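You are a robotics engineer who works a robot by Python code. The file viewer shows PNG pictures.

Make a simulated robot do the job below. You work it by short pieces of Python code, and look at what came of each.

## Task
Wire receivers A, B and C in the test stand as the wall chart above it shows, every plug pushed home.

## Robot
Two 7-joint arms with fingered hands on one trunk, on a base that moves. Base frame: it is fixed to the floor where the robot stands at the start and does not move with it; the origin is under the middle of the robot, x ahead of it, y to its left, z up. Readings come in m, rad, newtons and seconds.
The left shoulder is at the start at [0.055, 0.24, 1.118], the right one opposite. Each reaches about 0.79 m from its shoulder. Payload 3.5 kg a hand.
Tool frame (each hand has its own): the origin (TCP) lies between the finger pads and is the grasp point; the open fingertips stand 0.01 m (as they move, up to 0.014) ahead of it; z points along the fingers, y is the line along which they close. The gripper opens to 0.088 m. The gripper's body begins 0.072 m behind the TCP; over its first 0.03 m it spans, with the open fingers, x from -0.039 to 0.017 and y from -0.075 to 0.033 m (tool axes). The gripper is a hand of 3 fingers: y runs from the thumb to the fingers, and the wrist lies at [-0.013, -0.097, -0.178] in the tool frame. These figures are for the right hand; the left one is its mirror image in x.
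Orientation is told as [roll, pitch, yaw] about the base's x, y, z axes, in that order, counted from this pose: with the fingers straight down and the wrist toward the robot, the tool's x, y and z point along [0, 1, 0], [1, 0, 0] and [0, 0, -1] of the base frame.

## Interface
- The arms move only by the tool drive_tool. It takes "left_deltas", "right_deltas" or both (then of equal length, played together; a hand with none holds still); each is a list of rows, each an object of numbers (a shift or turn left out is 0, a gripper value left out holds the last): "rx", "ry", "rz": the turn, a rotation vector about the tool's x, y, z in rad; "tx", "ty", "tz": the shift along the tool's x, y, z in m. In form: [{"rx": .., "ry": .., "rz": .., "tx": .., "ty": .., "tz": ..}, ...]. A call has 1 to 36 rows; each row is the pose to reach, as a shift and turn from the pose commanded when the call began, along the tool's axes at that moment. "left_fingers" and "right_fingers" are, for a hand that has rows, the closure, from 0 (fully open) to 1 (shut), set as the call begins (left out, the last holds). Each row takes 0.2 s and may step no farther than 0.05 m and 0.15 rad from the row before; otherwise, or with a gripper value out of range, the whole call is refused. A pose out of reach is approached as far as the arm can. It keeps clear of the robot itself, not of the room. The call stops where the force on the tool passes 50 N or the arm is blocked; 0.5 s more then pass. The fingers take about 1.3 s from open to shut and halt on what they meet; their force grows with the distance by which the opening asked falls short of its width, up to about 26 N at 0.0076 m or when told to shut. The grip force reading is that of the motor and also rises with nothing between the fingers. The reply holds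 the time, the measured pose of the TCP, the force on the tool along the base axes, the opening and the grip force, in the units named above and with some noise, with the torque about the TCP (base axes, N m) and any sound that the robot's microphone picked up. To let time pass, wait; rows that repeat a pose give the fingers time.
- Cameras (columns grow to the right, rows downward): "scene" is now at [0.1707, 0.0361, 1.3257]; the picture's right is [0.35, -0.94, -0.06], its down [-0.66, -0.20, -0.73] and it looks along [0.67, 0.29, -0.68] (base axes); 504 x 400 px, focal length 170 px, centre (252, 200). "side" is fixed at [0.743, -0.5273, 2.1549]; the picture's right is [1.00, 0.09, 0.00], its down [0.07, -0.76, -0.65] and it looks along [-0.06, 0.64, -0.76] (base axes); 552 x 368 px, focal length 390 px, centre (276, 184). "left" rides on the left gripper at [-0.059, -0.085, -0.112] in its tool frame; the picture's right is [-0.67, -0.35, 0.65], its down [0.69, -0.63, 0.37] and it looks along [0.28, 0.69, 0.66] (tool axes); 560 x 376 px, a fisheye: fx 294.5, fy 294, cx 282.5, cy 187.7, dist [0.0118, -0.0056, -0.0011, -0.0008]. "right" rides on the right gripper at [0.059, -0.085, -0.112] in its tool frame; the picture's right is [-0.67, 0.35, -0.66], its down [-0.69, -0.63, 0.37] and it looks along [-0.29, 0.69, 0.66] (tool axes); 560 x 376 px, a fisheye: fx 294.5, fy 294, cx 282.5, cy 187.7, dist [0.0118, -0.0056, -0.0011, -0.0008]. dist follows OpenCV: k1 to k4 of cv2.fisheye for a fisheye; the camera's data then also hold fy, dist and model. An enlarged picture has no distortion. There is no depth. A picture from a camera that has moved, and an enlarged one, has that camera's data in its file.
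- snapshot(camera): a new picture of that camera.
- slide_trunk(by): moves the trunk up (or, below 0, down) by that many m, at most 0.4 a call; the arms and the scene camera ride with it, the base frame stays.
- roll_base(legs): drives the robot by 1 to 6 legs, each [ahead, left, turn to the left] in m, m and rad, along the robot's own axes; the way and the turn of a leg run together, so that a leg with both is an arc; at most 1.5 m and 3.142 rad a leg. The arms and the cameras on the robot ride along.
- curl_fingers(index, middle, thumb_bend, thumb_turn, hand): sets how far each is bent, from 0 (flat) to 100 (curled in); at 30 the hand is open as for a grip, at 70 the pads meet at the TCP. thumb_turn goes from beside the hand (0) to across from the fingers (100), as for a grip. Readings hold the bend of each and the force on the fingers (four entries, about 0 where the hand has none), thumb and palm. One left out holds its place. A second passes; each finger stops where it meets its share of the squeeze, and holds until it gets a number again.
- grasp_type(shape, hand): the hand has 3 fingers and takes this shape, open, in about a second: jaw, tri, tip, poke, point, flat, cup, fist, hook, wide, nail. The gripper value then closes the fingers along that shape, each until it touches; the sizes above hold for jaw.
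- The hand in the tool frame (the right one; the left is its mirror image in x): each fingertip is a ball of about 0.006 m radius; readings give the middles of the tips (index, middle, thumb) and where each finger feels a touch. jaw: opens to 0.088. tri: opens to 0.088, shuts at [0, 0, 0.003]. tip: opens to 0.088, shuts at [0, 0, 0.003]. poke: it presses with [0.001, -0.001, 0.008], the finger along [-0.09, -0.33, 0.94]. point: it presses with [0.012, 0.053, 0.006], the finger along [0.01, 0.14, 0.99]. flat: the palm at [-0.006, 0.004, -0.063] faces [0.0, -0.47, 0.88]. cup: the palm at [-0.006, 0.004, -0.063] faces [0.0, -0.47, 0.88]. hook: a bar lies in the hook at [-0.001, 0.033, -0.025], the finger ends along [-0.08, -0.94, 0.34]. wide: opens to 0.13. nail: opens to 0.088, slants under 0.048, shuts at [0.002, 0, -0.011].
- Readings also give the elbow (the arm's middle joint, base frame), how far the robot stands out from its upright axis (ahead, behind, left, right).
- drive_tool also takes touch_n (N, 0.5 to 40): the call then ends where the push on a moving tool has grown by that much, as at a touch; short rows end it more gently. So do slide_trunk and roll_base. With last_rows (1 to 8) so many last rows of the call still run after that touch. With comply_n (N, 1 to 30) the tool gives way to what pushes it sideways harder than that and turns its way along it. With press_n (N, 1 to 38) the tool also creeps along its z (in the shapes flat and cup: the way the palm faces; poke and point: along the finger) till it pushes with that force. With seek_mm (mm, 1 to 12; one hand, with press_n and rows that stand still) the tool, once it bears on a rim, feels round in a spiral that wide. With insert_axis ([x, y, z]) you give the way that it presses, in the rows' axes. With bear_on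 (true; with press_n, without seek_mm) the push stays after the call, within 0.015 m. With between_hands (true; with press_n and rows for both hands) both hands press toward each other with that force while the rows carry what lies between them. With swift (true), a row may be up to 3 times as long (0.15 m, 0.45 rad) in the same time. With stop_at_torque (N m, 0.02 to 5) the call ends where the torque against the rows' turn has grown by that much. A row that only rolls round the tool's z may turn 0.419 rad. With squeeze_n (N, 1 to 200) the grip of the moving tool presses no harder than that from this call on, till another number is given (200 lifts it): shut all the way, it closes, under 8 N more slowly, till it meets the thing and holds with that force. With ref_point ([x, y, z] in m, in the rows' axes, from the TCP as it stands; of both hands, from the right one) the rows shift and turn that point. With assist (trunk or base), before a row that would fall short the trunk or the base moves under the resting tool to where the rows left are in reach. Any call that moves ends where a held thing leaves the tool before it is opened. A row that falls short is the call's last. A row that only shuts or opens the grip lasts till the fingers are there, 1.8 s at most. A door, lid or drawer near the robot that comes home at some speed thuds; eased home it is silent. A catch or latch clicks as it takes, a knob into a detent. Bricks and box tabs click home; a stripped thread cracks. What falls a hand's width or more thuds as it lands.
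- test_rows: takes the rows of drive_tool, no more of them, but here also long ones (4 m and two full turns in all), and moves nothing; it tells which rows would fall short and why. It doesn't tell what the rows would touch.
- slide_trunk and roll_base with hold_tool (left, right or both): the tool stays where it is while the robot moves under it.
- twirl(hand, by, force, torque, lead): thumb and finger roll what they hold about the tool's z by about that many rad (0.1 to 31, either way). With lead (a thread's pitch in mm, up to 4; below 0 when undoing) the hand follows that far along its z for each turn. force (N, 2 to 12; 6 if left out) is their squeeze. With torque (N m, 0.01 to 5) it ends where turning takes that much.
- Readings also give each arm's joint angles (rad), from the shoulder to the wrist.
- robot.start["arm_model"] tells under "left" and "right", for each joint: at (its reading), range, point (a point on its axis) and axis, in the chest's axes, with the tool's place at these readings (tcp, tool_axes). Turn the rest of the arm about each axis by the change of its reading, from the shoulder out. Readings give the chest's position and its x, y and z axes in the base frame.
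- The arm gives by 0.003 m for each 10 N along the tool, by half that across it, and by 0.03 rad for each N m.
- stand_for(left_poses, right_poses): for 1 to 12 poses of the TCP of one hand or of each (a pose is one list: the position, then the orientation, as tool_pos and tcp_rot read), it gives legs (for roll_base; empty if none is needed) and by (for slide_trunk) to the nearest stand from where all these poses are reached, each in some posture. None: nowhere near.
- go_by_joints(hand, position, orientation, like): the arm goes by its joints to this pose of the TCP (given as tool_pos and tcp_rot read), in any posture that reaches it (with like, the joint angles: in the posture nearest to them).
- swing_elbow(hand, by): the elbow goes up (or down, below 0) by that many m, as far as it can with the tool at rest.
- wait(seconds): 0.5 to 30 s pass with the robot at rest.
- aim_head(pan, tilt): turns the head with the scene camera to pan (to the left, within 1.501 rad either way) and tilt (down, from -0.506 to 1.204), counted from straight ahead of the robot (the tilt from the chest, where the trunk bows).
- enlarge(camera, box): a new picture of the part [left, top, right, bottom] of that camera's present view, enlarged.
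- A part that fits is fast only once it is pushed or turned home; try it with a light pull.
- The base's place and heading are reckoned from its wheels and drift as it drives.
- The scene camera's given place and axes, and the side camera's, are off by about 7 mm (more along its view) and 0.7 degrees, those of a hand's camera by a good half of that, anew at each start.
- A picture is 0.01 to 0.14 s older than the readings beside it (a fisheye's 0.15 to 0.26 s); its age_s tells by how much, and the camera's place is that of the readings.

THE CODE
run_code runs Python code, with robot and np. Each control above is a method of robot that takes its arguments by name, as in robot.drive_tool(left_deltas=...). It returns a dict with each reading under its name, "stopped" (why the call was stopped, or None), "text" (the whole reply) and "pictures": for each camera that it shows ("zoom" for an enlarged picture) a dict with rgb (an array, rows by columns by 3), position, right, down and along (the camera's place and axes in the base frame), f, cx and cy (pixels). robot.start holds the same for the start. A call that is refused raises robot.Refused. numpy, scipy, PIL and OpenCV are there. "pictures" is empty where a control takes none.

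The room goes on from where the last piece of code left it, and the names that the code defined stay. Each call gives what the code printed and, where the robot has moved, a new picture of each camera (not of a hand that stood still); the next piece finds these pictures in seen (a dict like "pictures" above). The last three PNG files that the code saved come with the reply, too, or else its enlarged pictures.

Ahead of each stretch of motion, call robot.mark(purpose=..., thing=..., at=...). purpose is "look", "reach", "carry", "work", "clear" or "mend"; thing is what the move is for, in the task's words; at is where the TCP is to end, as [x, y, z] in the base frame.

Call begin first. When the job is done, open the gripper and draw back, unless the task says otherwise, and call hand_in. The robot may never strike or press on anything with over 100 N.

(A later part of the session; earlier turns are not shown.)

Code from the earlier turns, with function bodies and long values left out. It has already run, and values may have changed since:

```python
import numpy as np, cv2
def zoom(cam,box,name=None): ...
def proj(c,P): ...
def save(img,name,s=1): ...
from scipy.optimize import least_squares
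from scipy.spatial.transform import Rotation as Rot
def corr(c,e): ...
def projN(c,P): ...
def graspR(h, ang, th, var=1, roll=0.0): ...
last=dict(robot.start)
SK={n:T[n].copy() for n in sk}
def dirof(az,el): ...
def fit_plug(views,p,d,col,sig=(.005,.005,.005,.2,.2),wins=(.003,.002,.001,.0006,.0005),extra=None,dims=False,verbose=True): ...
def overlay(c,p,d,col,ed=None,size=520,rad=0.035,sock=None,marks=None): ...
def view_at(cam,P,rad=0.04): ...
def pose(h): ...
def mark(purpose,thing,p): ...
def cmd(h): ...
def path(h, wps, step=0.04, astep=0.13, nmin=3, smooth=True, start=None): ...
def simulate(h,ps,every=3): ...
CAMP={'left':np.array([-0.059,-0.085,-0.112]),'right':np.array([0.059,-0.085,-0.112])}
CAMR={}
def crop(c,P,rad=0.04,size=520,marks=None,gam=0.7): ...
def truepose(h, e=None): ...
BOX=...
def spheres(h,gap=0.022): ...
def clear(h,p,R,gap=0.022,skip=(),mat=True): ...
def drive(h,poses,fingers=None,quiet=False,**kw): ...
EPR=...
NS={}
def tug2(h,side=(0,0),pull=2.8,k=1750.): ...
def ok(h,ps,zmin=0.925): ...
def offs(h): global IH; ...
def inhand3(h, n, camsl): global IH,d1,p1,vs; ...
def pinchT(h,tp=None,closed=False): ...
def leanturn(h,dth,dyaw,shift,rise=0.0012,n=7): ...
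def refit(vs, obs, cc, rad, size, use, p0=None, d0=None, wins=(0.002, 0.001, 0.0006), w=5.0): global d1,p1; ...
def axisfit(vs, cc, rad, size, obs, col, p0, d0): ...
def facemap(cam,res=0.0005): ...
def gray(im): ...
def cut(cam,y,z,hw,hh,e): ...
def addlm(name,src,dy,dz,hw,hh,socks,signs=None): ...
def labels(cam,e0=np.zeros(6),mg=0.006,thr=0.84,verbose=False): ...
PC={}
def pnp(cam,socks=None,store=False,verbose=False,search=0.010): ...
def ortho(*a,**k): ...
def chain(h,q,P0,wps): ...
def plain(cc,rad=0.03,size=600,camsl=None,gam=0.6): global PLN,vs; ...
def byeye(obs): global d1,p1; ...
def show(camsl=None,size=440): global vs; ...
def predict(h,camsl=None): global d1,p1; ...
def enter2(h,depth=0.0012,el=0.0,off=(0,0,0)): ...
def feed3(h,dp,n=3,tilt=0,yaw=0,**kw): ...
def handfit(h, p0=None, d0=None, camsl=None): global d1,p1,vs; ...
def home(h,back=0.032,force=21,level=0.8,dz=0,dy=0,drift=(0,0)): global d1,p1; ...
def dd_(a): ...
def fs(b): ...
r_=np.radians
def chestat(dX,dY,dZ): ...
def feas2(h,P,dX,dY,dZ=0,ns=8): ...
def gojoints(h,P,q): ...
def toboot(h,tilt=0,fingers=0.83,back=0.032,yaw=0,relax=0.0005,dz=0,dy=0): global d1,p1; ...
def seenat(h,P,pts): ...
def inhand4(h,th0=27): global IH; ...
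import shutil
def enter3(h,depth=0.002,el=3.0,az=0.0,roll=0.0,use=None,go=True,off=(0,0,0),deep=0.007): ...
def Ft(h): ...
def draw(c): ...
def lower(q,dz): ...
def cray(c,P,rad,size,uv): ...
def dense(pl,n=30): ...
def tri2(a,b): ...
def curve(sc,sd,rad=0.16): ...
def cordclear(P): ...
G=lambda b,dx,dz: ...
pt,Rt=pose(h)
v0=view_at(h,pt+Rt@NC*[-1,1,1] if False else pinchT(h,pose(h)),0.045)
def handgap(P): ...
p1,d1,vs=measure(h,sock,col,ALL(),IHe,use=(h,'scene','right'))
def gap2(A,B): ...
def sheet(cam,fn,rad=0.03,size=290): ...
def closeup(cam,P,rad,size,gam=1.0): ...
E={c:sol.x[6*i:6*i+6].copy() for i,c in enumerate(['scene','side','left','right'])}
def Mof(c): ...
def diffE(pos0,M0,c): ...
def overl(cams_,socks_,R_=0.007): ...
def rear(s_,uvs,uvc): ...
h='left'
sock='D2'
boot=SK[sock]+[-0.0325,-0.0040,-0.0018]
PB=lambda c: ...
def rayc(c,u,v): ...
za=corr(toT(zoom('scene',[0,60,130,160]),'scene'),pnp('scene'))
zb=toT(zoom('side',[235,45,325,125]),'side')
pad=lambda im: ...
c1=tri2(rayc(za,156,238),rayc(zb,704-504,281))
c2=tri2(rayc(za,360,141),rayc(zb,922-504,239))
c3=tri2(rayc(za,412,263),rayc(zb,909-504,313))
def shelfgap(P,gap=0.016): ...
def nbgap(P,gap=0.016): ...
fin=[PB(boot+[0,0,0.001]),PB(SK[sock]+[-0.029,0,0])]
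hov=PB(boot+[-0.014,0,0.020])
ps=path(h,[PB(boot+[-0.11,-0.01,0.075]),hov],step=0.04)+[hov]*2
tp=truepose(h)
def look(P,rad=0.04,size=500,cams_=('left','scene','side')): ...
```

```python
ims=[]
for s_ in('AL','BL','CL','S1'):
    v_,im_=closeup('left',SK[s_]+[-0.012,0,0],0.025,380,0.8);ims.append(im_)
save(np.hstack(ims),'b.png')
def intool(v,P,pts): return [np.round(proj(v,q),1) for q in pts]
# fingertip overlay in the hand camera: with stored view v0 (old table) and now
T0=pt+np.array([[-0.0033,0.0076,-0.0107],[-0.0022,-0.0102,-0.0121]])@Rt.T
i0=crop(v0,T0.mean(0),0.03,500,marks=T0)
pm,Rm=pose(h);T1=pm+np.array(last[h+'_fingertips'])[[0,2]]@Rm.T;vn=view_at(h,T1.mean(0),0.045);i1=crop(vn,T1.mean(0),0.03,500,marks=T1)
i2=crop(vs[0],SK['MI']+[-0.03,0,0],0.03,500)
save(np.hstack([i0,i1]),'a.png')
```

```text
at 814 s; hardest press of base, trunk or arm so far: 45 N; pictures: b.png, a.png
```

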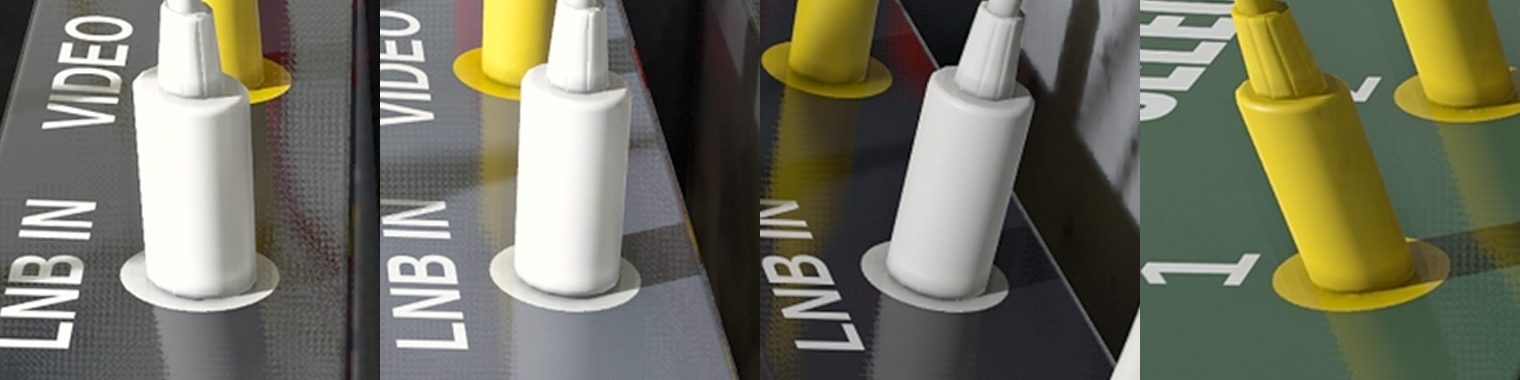

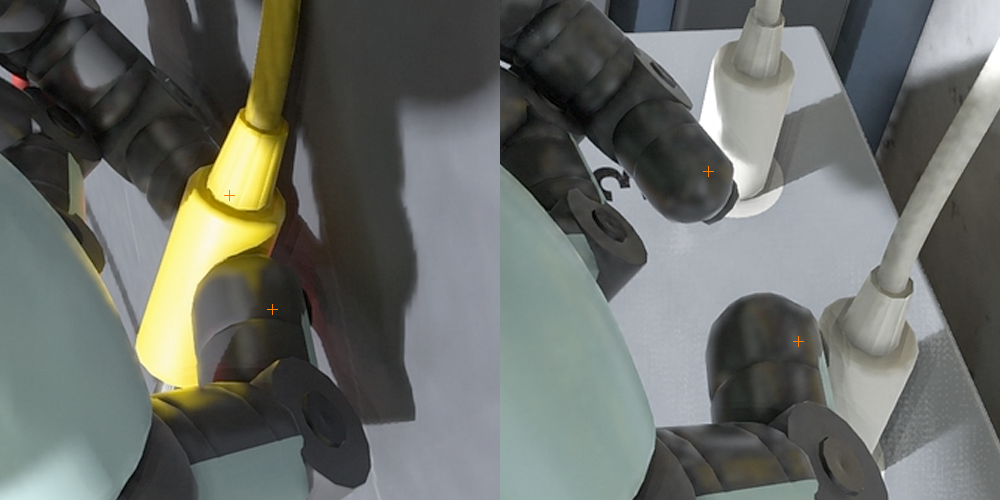

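```python
Mn=Mof(vn);dirs=[Mn.T@cray(vn,T1.mean(0),0.03,500,uv)[1] for uv in((186,177),(263,349))]
tt=np.array(last[h+'_fingertips'])[[0,2]];Ml=Mof(dict(zip(('right','down','along'),CAMR[h].T)));e0=E[h].copy()
def f_(x):
    M=Ml@Rot.from_rotvec(e0[3:]).as_matrix();d=(tt-CAMP[h]-Ml@x)@M;n_=np.linalg.norm(d,axis=1)[:,None]
    return np.r_[((d/n_-np.array(dirs))*n_).ravel()/0.0003,(x-e0[:3])/0.003]
s_=least_squares(f_,e0[:3],x_scale=0.001);E[h]=np.r_[s_.x,e0[3:]];print(E[h]);PC.clear();EPR.pop(h,None)
print(pnp(h,verbose=True));tp=truepose(h);print('true-reading',np.round((tp[0]-pose(h)[0])*1000,1),'pinch-boot',np.round((pinchT(h,tp,closed=True)-boot)*1000,1))
look(boot+[0,0,0.008],rad=0.035);shutil.copy('a.png','b.png')
vv=[corr(view_at(c,SK[sock]+[-0.014,0,0],0.04),pnp(c)) for c in('left','side')]
p1,d1,ed=fit_plug(vv,SK[sock]+[-0.001,-0.0008,-0.0004],dirof(r_(6.5),r_(2)),'w',sig=(.001,.001,.001,.05,.05),wins=(.0015,.001,.0006));print('boot by fit',np.round((p1-0.0315*d1-boot)*1000,1))
save(np.hstack([overlay(v_,p1,d1,'w',e_,size=500,rad=0.035) for v_,e_ in zip(vv,ed)]),'a.png')
```

```text
[-0.0042 -0.0016  0.0029  0.0061 -0.0081  0.0037]
left pnp 13 [-0.5  2.4  2.8  2.  -0.3 -2.3] res mm 0.04
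[-0.0005  0.0024  0.0028  0.002  -0.0003 -0.0023]
true-reading [ 3.3 -0.4  0.5] pinch-boot [-10.7  -0.3  20.9]
fit p [0.87   0.3385 0.9011] az 7.9 el 5.6 n [29, 30] sd mm [0.18 0.18 0.17] deg [0.9 0.8] 
boot by fit [-0.6 -0.5 -1.6]
at 814 s; hardest press of base, trunk or arm so far: 45 N; pictures: b.png, a.png
```

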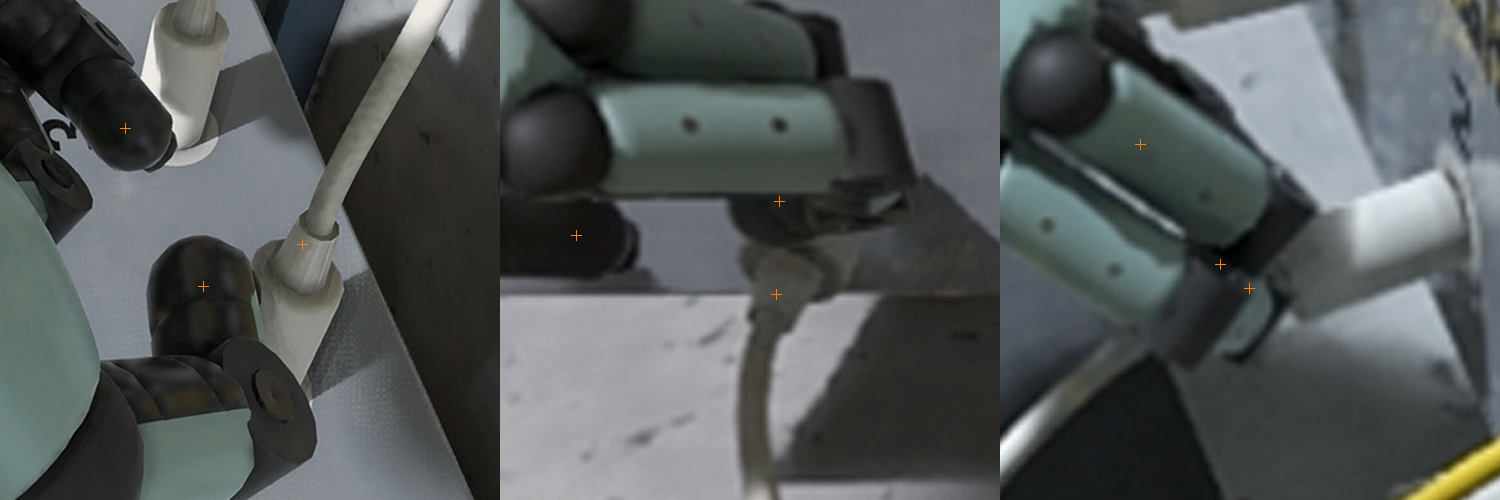

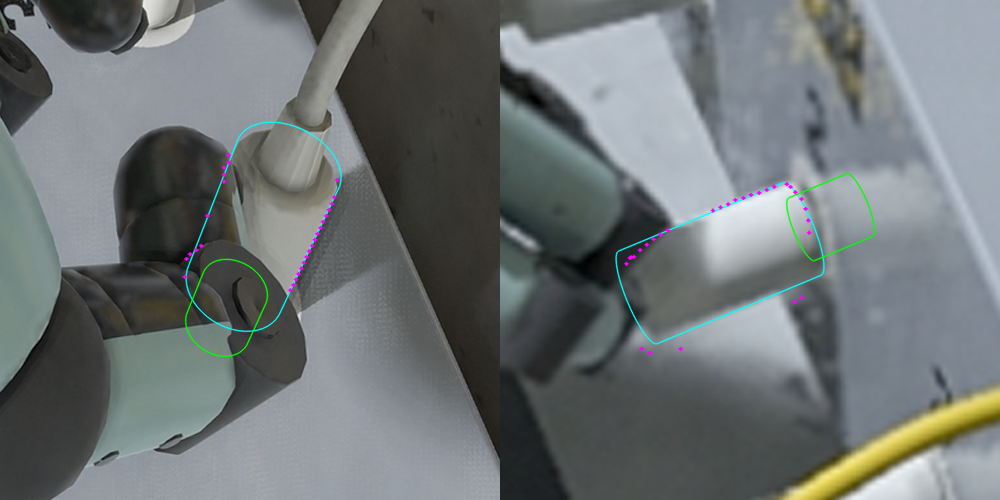

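```python
boot=boot+[-0.0005,-0.0003,-0.0008]
dp=boot+[0,0,0.001]-pinchT(h,tp,closed=True);print(np.round(dp*1000,1));p,R=cmd(h)
ps=path(h,[(p+dp*[0.85,1,0.5],R),(p+dp,R)],step=0.009)+[(p+dp,R)]*2
r=drive(h,ps);print(last[h+'_fingertips'],last.get(h+'_touch'))
tp=truepose(h);print('pinch-boot',np.round((pinchT(h,tp,closed=True)-boot)*1000,1));look(boot+[0.006,0,0.002],rad=0.035)
```

```text
[ 10.2  -0.  -20.7]
t 815.0 left p [0.8446 0.3326 0.8923] F [-0.4  0.3  1. ] w 0.0159 g 0.0 ff [0.0, 0.0, 0.1, 0.0, 0.0, 0.0] q [ 0.93  0.98 -0.19  0.99  2.18 -1.46 -1.44] stop: None
  >> hardest press of base, trunk or arm so far: 45 N | stops so far: 1
[[-0.0021, 0.014, -0.0117], [0.0071, -0.0029, -0.0397], [-0.0028, -0.0143, -0.0125]] None
pinch-boot [-2.5  2.2  1.7]
at 815 s; hardest press of base, trunk or arm so far: 45 N; pictures: scene, left, side, a.png
```

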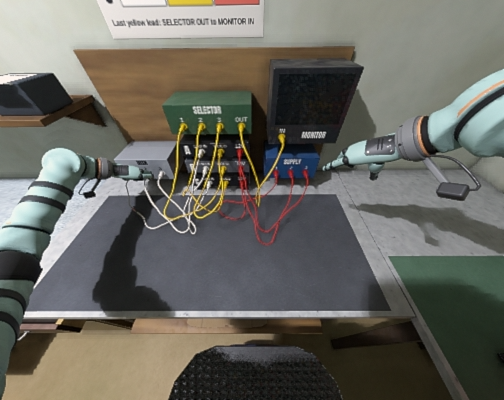

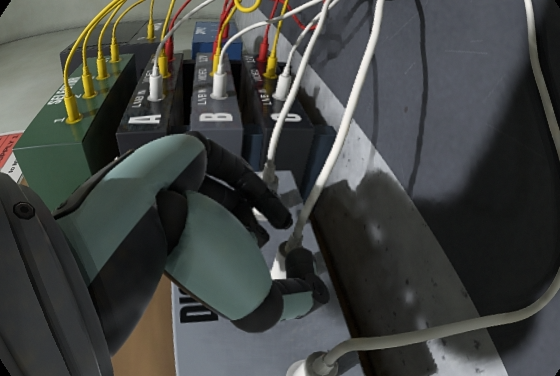

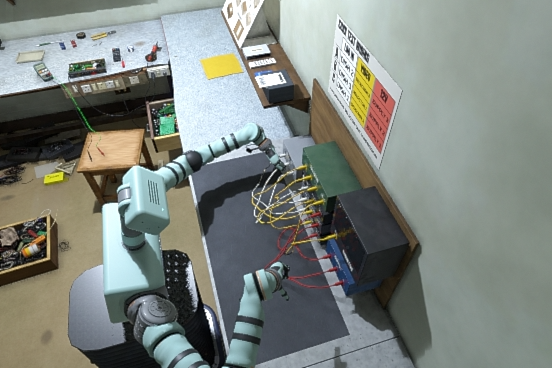

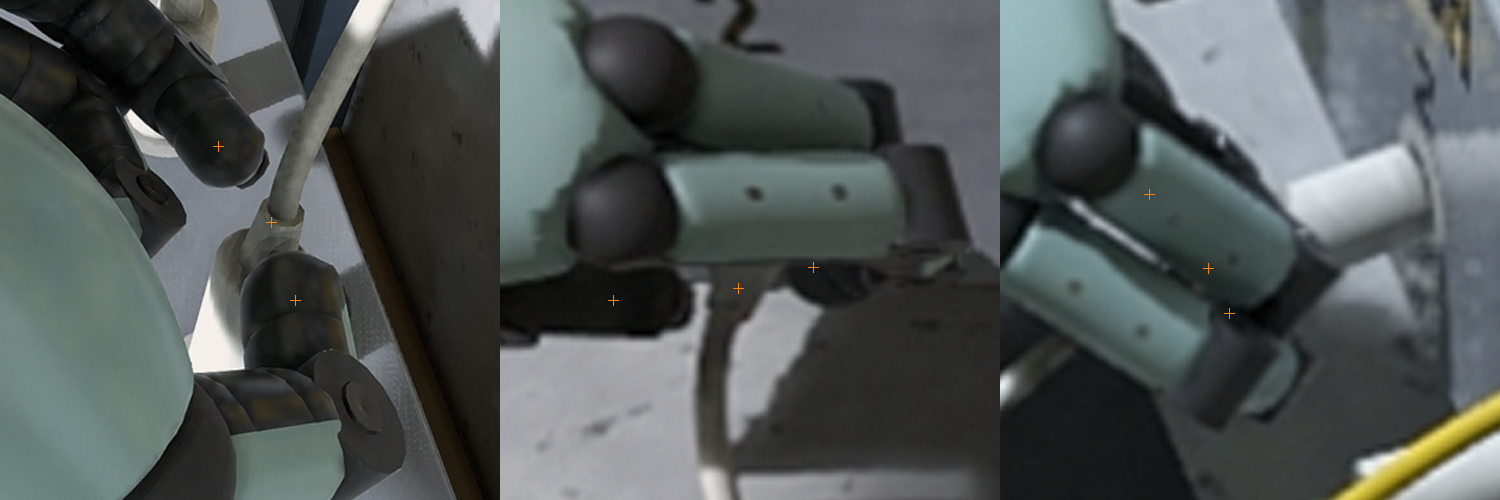

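```python
p,R=cmd(h);p=p+[0.0003,0,-0.0006]
r=drive(h,[(p,R)]*4,fingers=1.0,squeeze_n=8);print(last[h+'_fingertips'],last.get(h+'_touch'))
r=feed3(h,[0.0065,0.0040,0.0014],n=4,yaw=-3);print(Ft(h),'snap' in r['text'])
overl(('side','left'),('D2','D1') if False else ('D2',));shutil.copy('a.png','b.png');look(boot+[0.008,0.004,0.002],rad=0.035)
```

```text
t 817.5 left p [0.8447 0.3331 0.8924] F [-0.1  1.6  1.8] w 0.0029 g 8.3 ff [6.0, 0.1, 0.0, 0.0, 6.9, 0.0] q [ 0.93  0.98 -0.19  0.99  2.18 -1.46 -1.44] stop: None
  >> hardest press of base, trunk or arm so far: 45 N | stops so far: 1
[[-0.0031, 0.0065, -0.0107], [0.0064, -0.0026, -0.0481], [-0.0017, -0.0104, -0.0119]] [[0.0, 0.0012, -0.0061], None, [0.001, -0.006, -0.0061]]
clear (np.float64(0.008749224958626296), 'idxPIP', 'D3')
t 818.7 left p [0.8468 0.3362 0.8938] F [-13.3  -1.6   0.5] w 0.0047 g 7.7 ff [15.9, 0.0, 0.0, 0.0, 10.6, 0.0] q [ 1.    0.95 -0.2   0.86  2.22 -1.56 -1.5 ] stop: None
  >> hardest press of base, trunk or arm so far: 45 N | stops so far: 1
[[-0.0031, 0.0065, -0.0107], [0.0064, -0.0026, -0.0481], [-0.0025, -0.011, -0.012]] [[0.0014, 0.0022, -0.0062], None, [-0.0011, -0.0058, -0.0057]]
[-13.3461  -1.6376   0.5   ] False
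at 819 s; hardest press of base, trunk or arm so far: 45 N; pictures: scene, left, side, b.png, a.png
```

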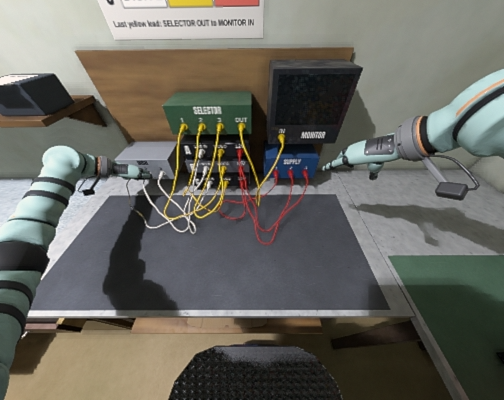

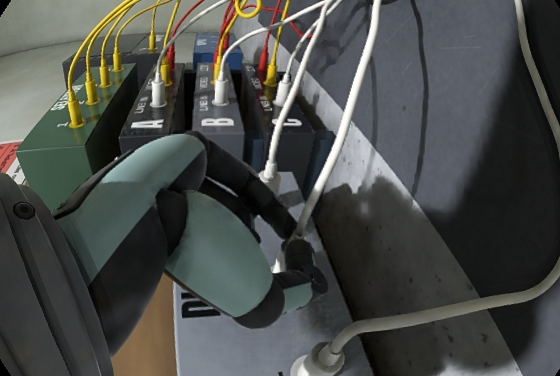

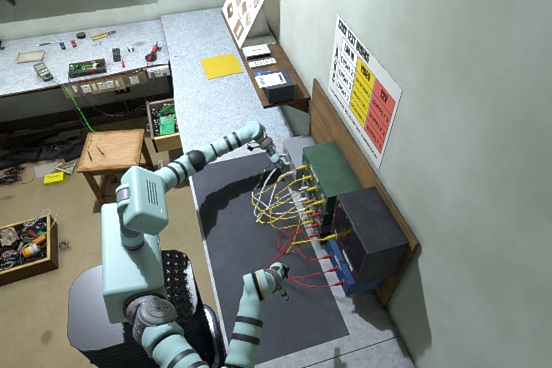

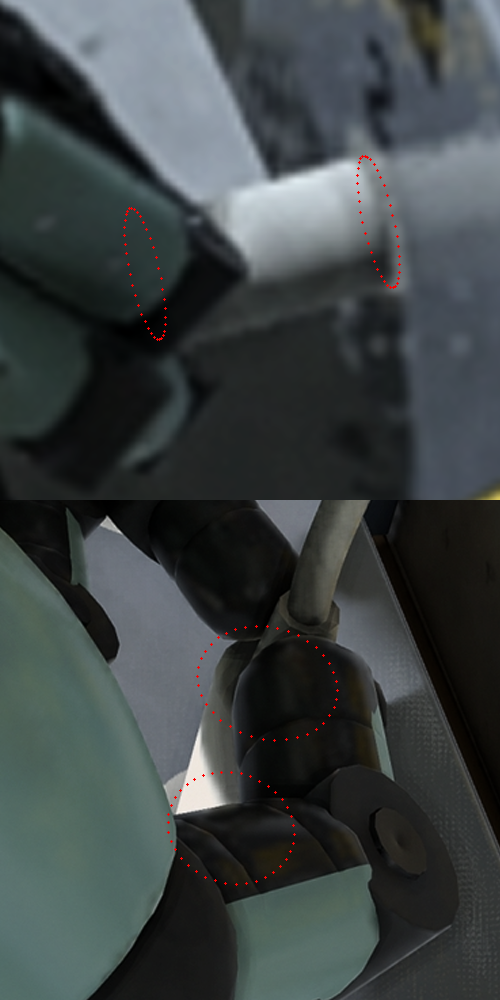

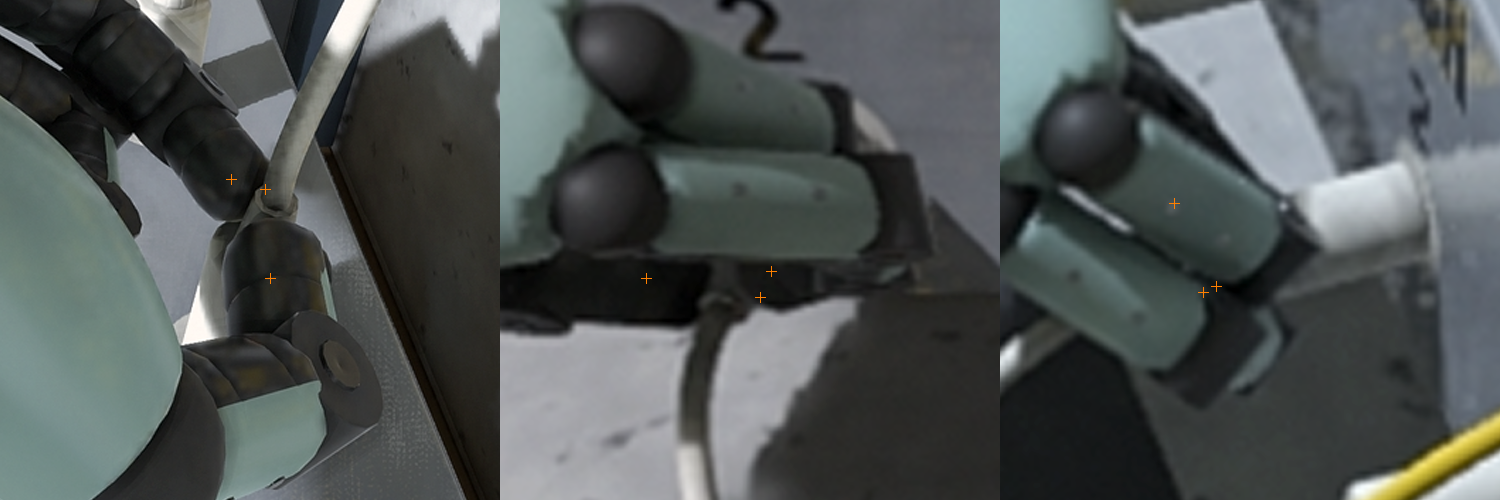

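```python
r=feed3(h,[0.003,0.0,0.0005],n=2);print(Ft(h),'snap' in r['text'])
overl(('side',),('D2',));shutil.copy('a.png','b.png')
F=tug2(h,(-0.0005,0.0),pull=2.5,k=2000);print(F)
overl(('side','left'),('D2',))
```

```text
clear (np.float64(0.009104870042544014), 'idxPIP', 'D3')
t 819.6 left p [0.8475 0.335  0.895 ] F [-22.   -0.6   0.6] w 0.006 g 7.5 ff [25.1, 0.0, 0.0, 0.0, 14.8, 0.0] q [ 1.02  0.95 -0.2   0.84  2.22 -1.56 -1.51] stop: None
  >> hardest press of base, trunk or arm so far: 45 N | stops so far: 1
[[-0.0032, 0.0062, -0.0125], [0.0064, -0.0026, -0.0481], [-0.0045, -0.0105, -0.0116]] [[0.0004, 0.0035, -0.0063], None, [-0.0007, -0.0077, -0.0054]]
[-22.0484  -0.5984   0.6   ] False
t 820.7 left p [0.843  0.3352 0.8927] F [ 2.4  0.4 -0.7] w 0.003 g 7.9 ff [5.3, 0.0, 0.1, 0.0, 5.4, 0.0] q [ 0.96  0.97 -0.18  0.93  2.22 -1.54 -1.48] stop: None
  >> hardest press of base, trunk or arm so far: 45 N | stops so far: 1
[ 2.4435  0.3598 -0.7   ]
at 821 s; hardest press of base, trunk or arm so far: 45 N; pictures: scene, left, side, b.png, a.png
```

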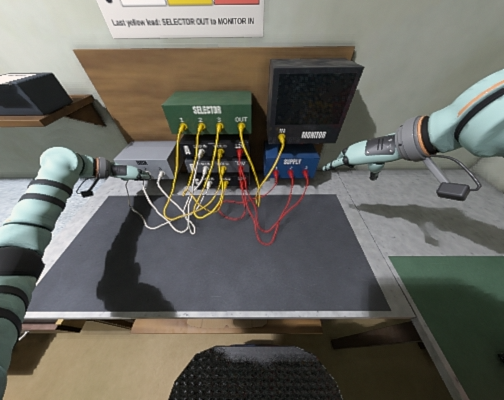

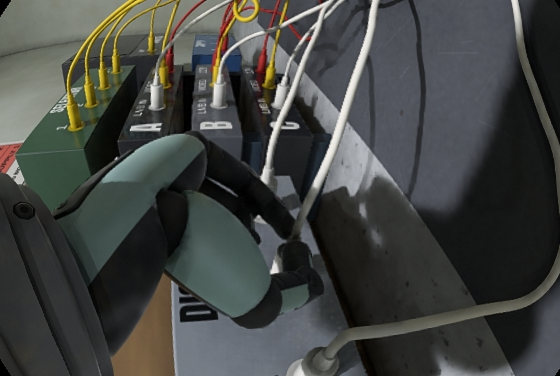

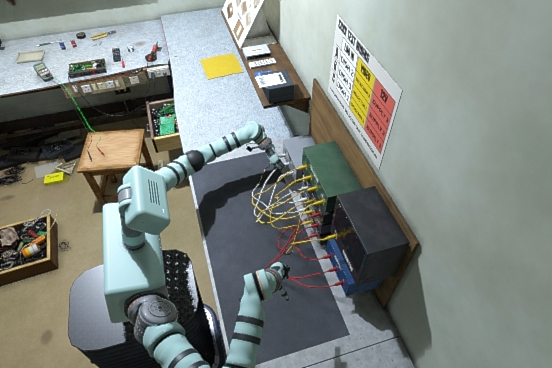

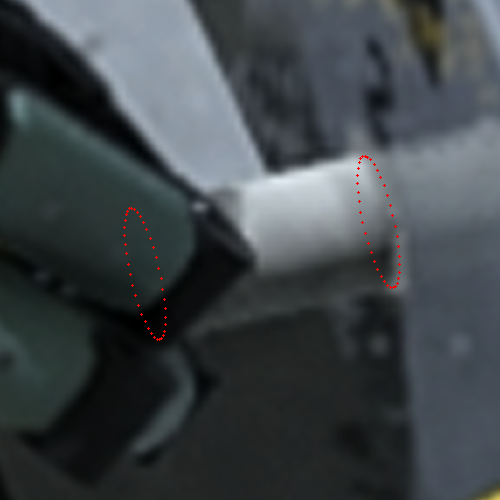

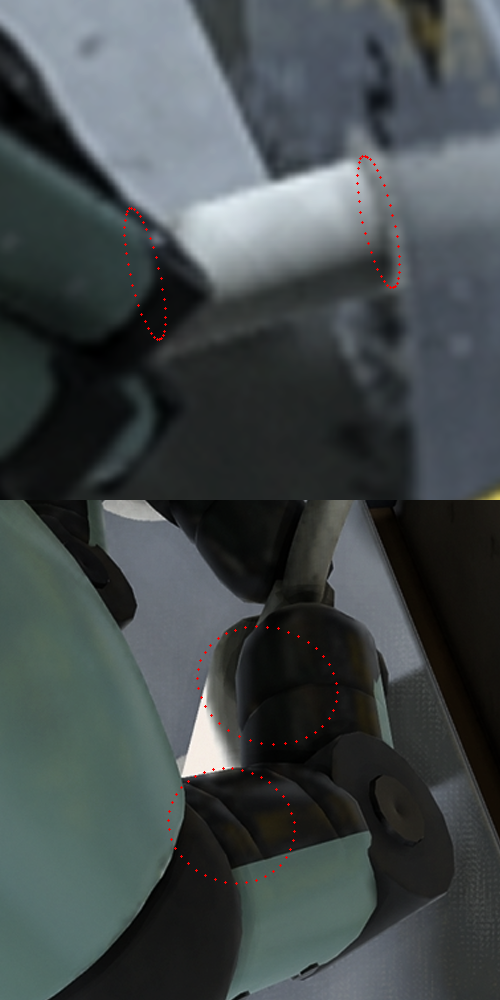

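```python
p,R=cmd(h);q_=p+[0.0042,0.0008,0.0008]
r=drive(h,[(p+(q_-p)*0.5,R),(q_,R),(q_,R)]);print(Ft(h))
q2=q_+[-0.002,0,0]
Rl=graspR('left',r_(8),r_(25),2,0);end=(np.array([0.655,0.32,1.06]),Rl)
ps1=[(q2,R),(q2,R),(q2+[-0.002,0,0.004],R),(q2+[-0.008,0,0.014],R),(q2+[-0.022,0,0.028],R)]
ps2=path(h,[(q2+[-0.11,-0.008,0.078],R),end],start=ps1[-1],step=0.045)
print([shelfgap(P) for P in ps1+ps2],[nbgap(P,0.018) for P in ps1[:3]]);assert ok(h,ps1+ps2,zmin=0.935) and min(shelfgap(P) for P in ps1+ps2)>28
mark('clear','white lead plug in DISH 2',end[0])
r=drive(h,ps1,fingers=0.81,squeeze_n=200)
overl(('side','scene'),('D1','D2','D3'));shutil.copy('a.png','b.png')
v_,im_=closeup('left',SK['D2']+[-0.014,0,0],0.03,600,0.8);save(im_,'a.png')
```

```text
t 821.8 left p [0.8435 0.3363 0.8939] F [-4.8 -0.2  0.4] w 0.0029 g 7.3 ff [6.9, 0.0, 0.1, 0.0, 7.1, 0.1] q [ 0.98  0.96 -0.19  0.9   2.22 -1.55 -1.48] stop: None
  >> hardest press of base, trunk or arm so far: 45 N | stops so far: 1
[-4.7803 -0.2209  0.4   ]
[40, 40, 38, 34, 37, 46, 71, 102, 127, 148, 167, 176] [[('thDIP', 9.9), ('idxPIP', 10.5)], [('thDIP', 9.9), ('idxPIP', 10.5)], [('thDIP', 9.9), ('idxPIP', 14.2)]]
elbow lowest [0.47  0.375 0.999] row 0 end [0.32 0.47 1.13] ikerr 0.000
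t 823.4 left p [0.8229 0.3358 0.923 ] F [0.7 0.2 0.3] w 0.017 g 0.1 ff [0.1, 0.0, 0.0, 0.1, 0.0, 0.0] q [ 0.9   1.05 -0.16  1.09  2.26 -1.54 -1.37] stop: None
  >> hardest press of base, trunk or arm so far: 45 N | stops so far: 1
at 823 s; hardest press of base, trunk or arm so far: 45 N; pictures: scene, left, side, b.png, a.png
```

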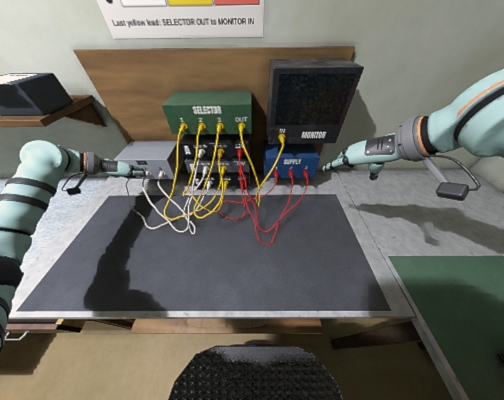

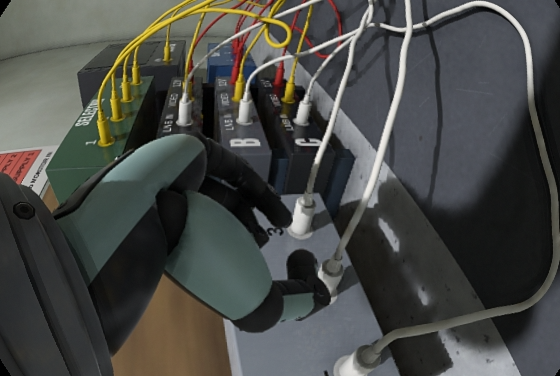

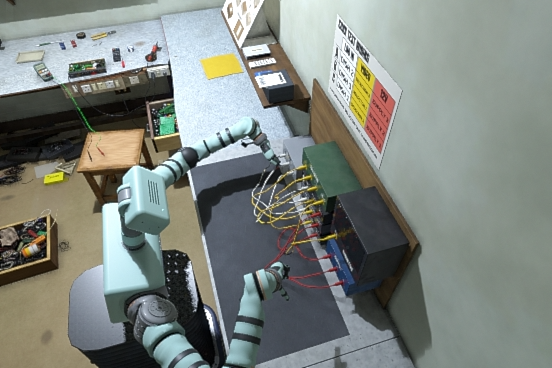

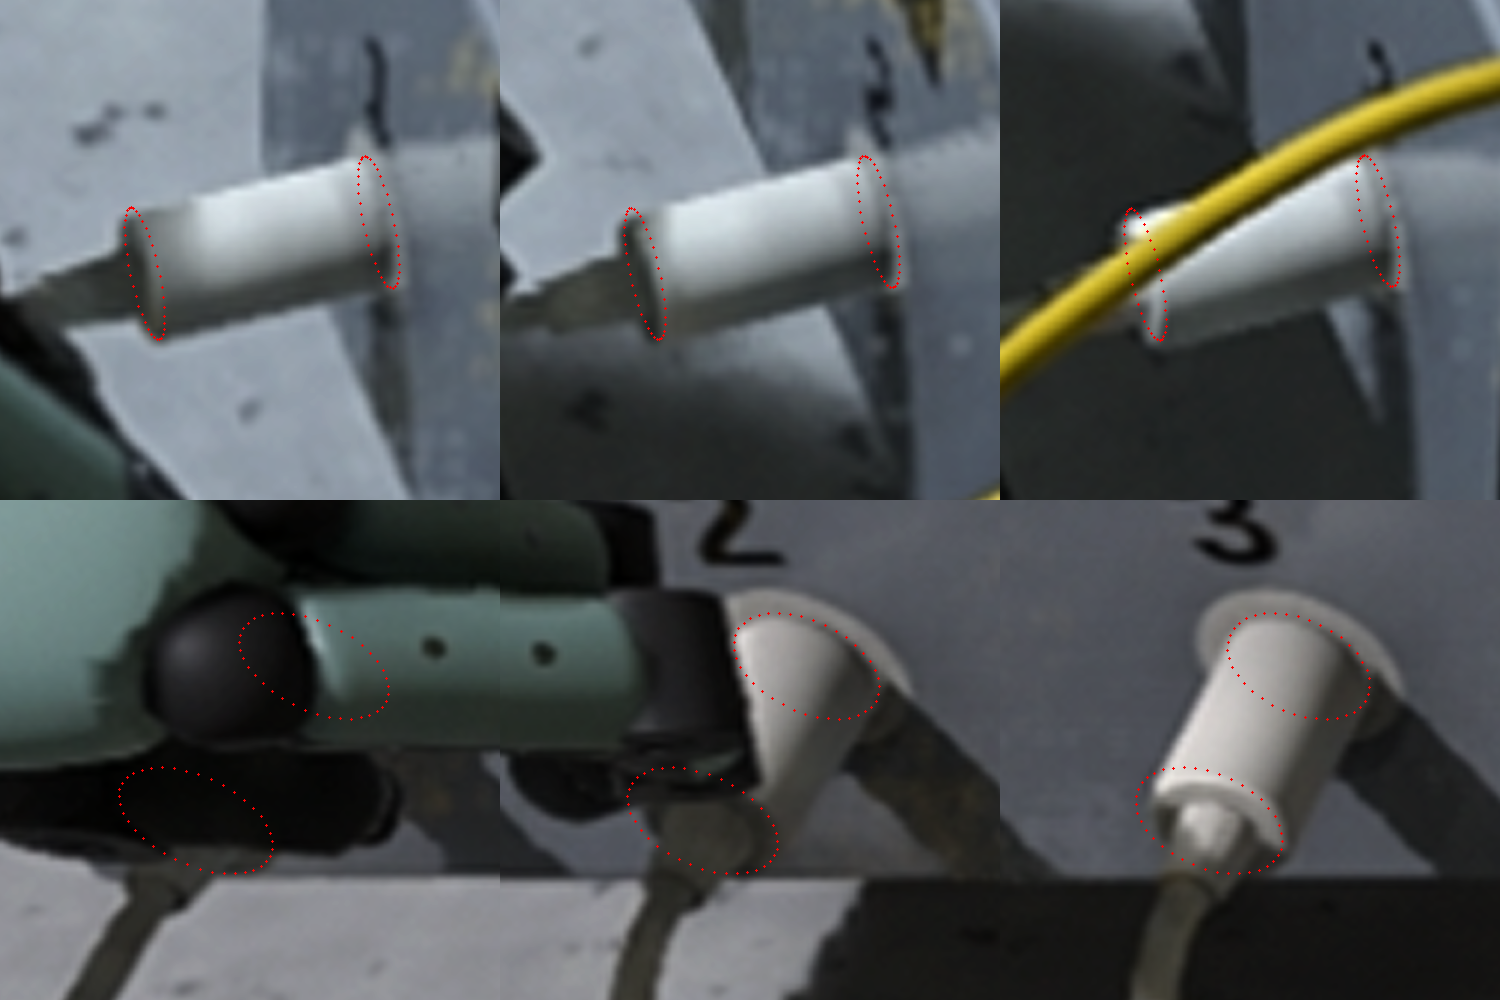

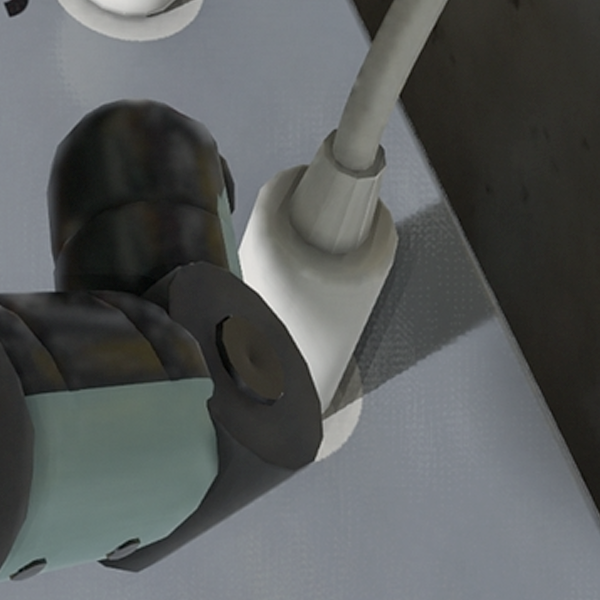

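```python
assert ok(h,ps2,zmin=0.935)
r=drive(h,ps2,fingers=0.0)
sheet('side','c.png')
sc=zoom('scene',[105,85,335,255]);ch=zoom('scene',[95,0,275,60])
print(sc['rgb'].shape)
# sharp mosaic of the stand and the leads
full=robot.snapshot(camera='scene')['pictures']['scene'];K=6;x0,y0,x1,y1=110,88,330,252
M_=np.zeros(((y1-y0)*K,(x1-x0)*K,3),np.uint8);uu,vv_=np.meshgrid(x0+(np.arange(M_.shape[1])+.5)/K,y0+(np.arange(M_.shape[0])+.5)/K)
Pw=np.array(full['position'])+(np.array(full['along'])+((uu-full['cx'])/full['f'])[...,None]*np.array(full['right'])+((vv_-full['cy'])/full['f'])[...,None]*np.array(full['down']))*0.7
for bx in range(x0,x1,74):
    for by in range(y0,y1,56):
        z_=zoom('scene',[bx-3,by-3,bx+79,by+61]);uv=(projN(z_,Pw)-0.5).astype(np.float32);hh,ww=z_['rgb'].shape[:2]
        m=(uv[...,0]>=0)&(uv[...,0]<ww-1)&(uv[...,1]>=0)&(uv[...,1]<hh-1);M_[m]=cv2.remap(np.asarray(z_['rgb']),uv[...,0],uv[...,1],cv2.INTER_CUBIC)[m]
save(M_,'a.png')
zc=zoom('side',[322,12,410,172]);save(np.asarray(zc['rgb']),'b.png')
```

```text
elbow lowest [0.432 0.407 1.001] row 0 end [0.32 0.47 1.12] ikerr 0.000
t 825.9 left p [0.6542 0.3211 1.059 ] F [ 0.2 -0.5  0.5] w 0.0836 g 0.1 ff [0.0, 0.0, 0.0, 0.0, 0.1, 0.0] q [ 0.39  1.67  0.2   1.76  2.59 -1.5  -0.8 ] stop: None
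  >> hardest press of base, trunk or arm so far: 45 N | stops so far: 1
(400, 504, 3)
at 826 s; hardest press of base, trunk or arm so far: 45 N; pictures: scene, left, side, c.png, a.png, b.png
```

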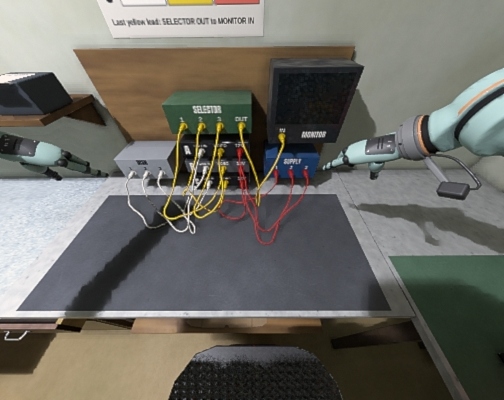

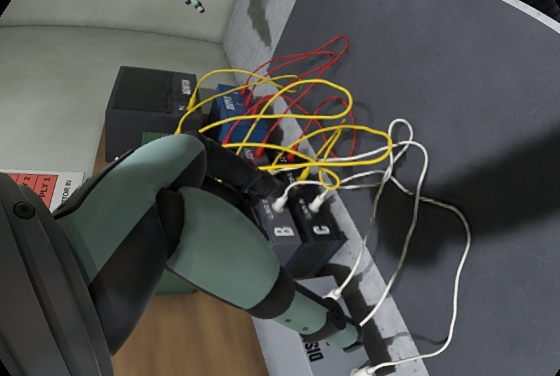

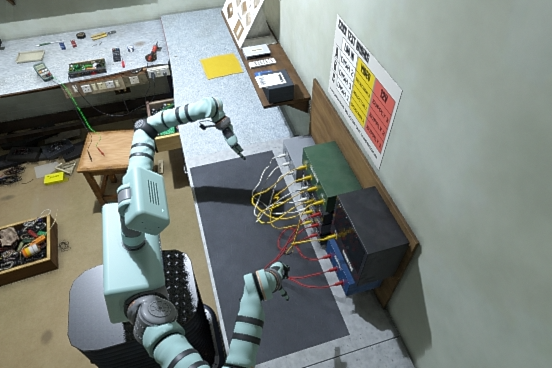

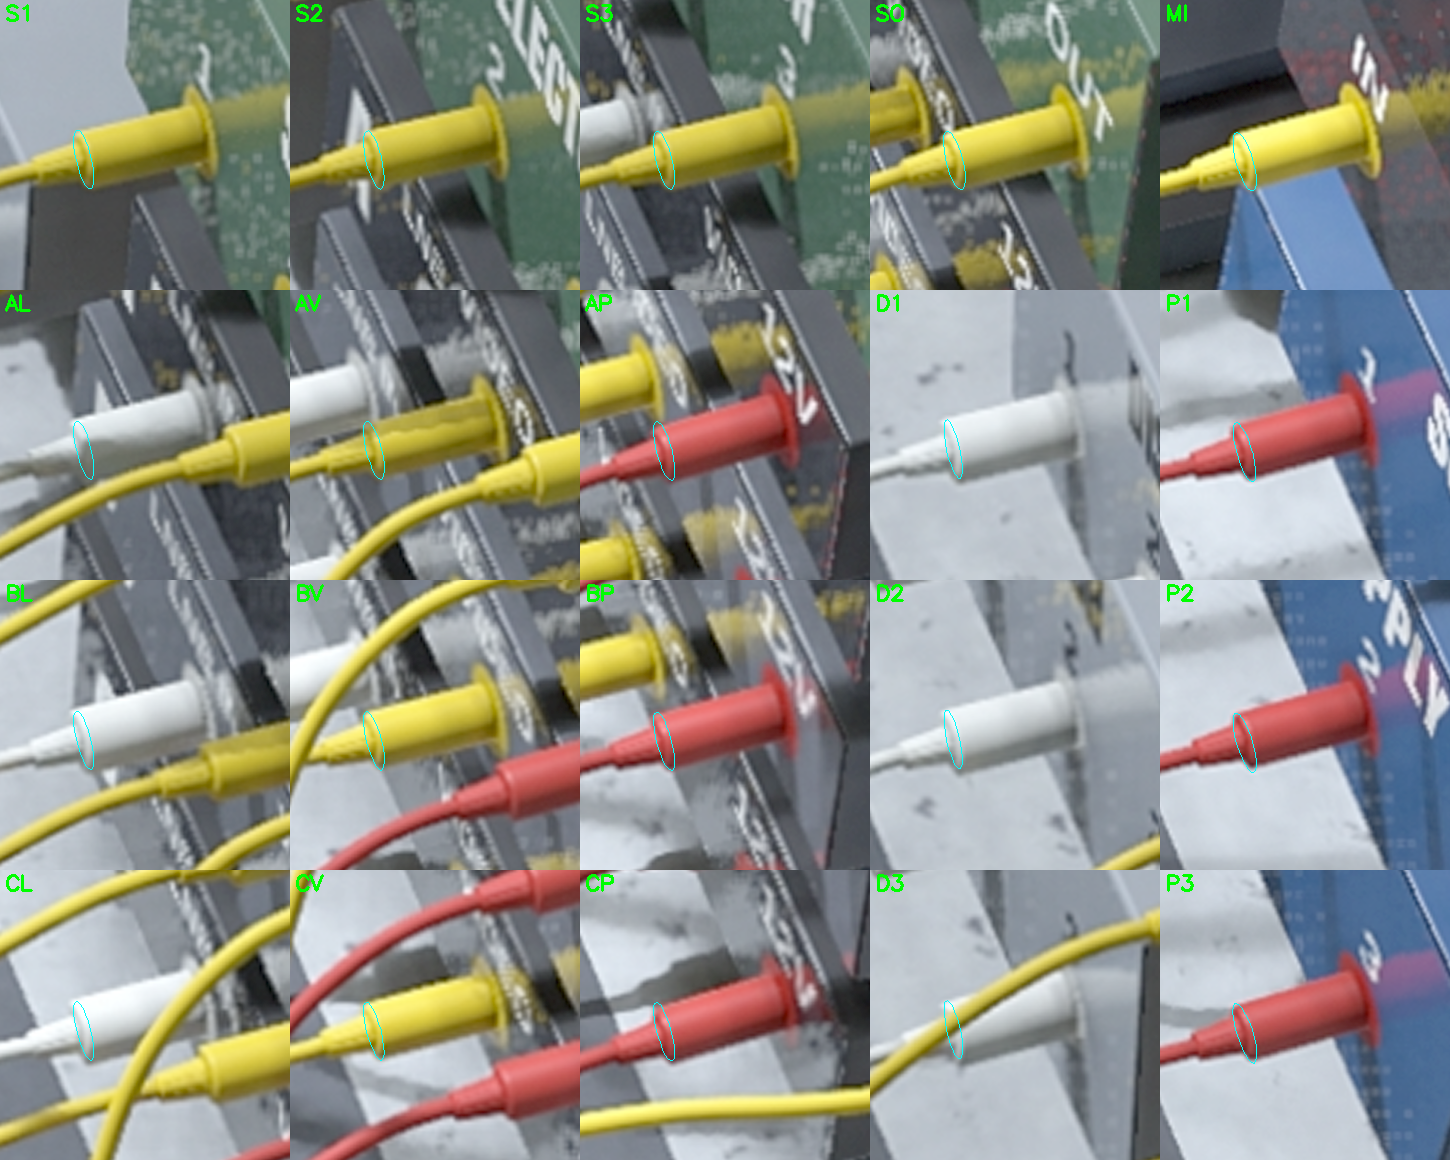

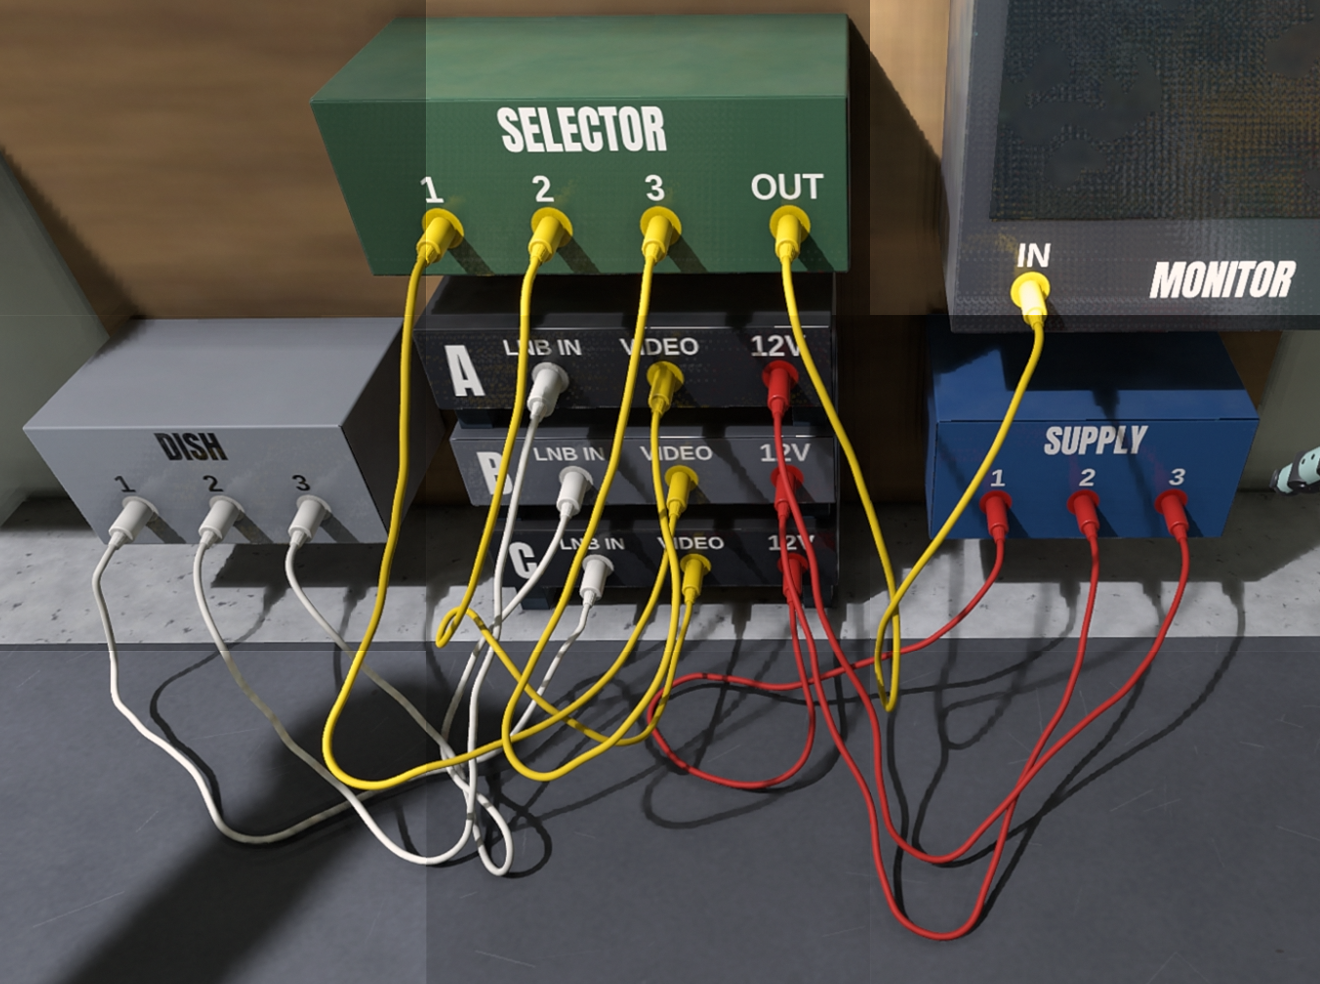

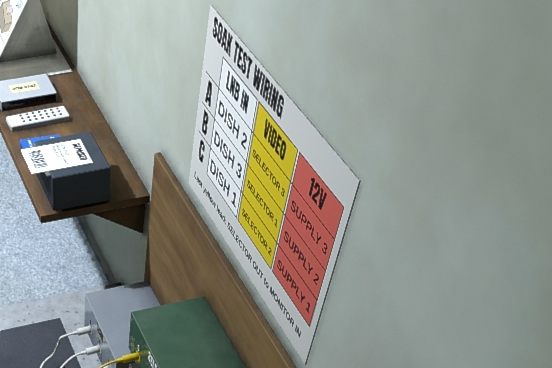

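Request:
hand_in()

```text
Handed in.
```

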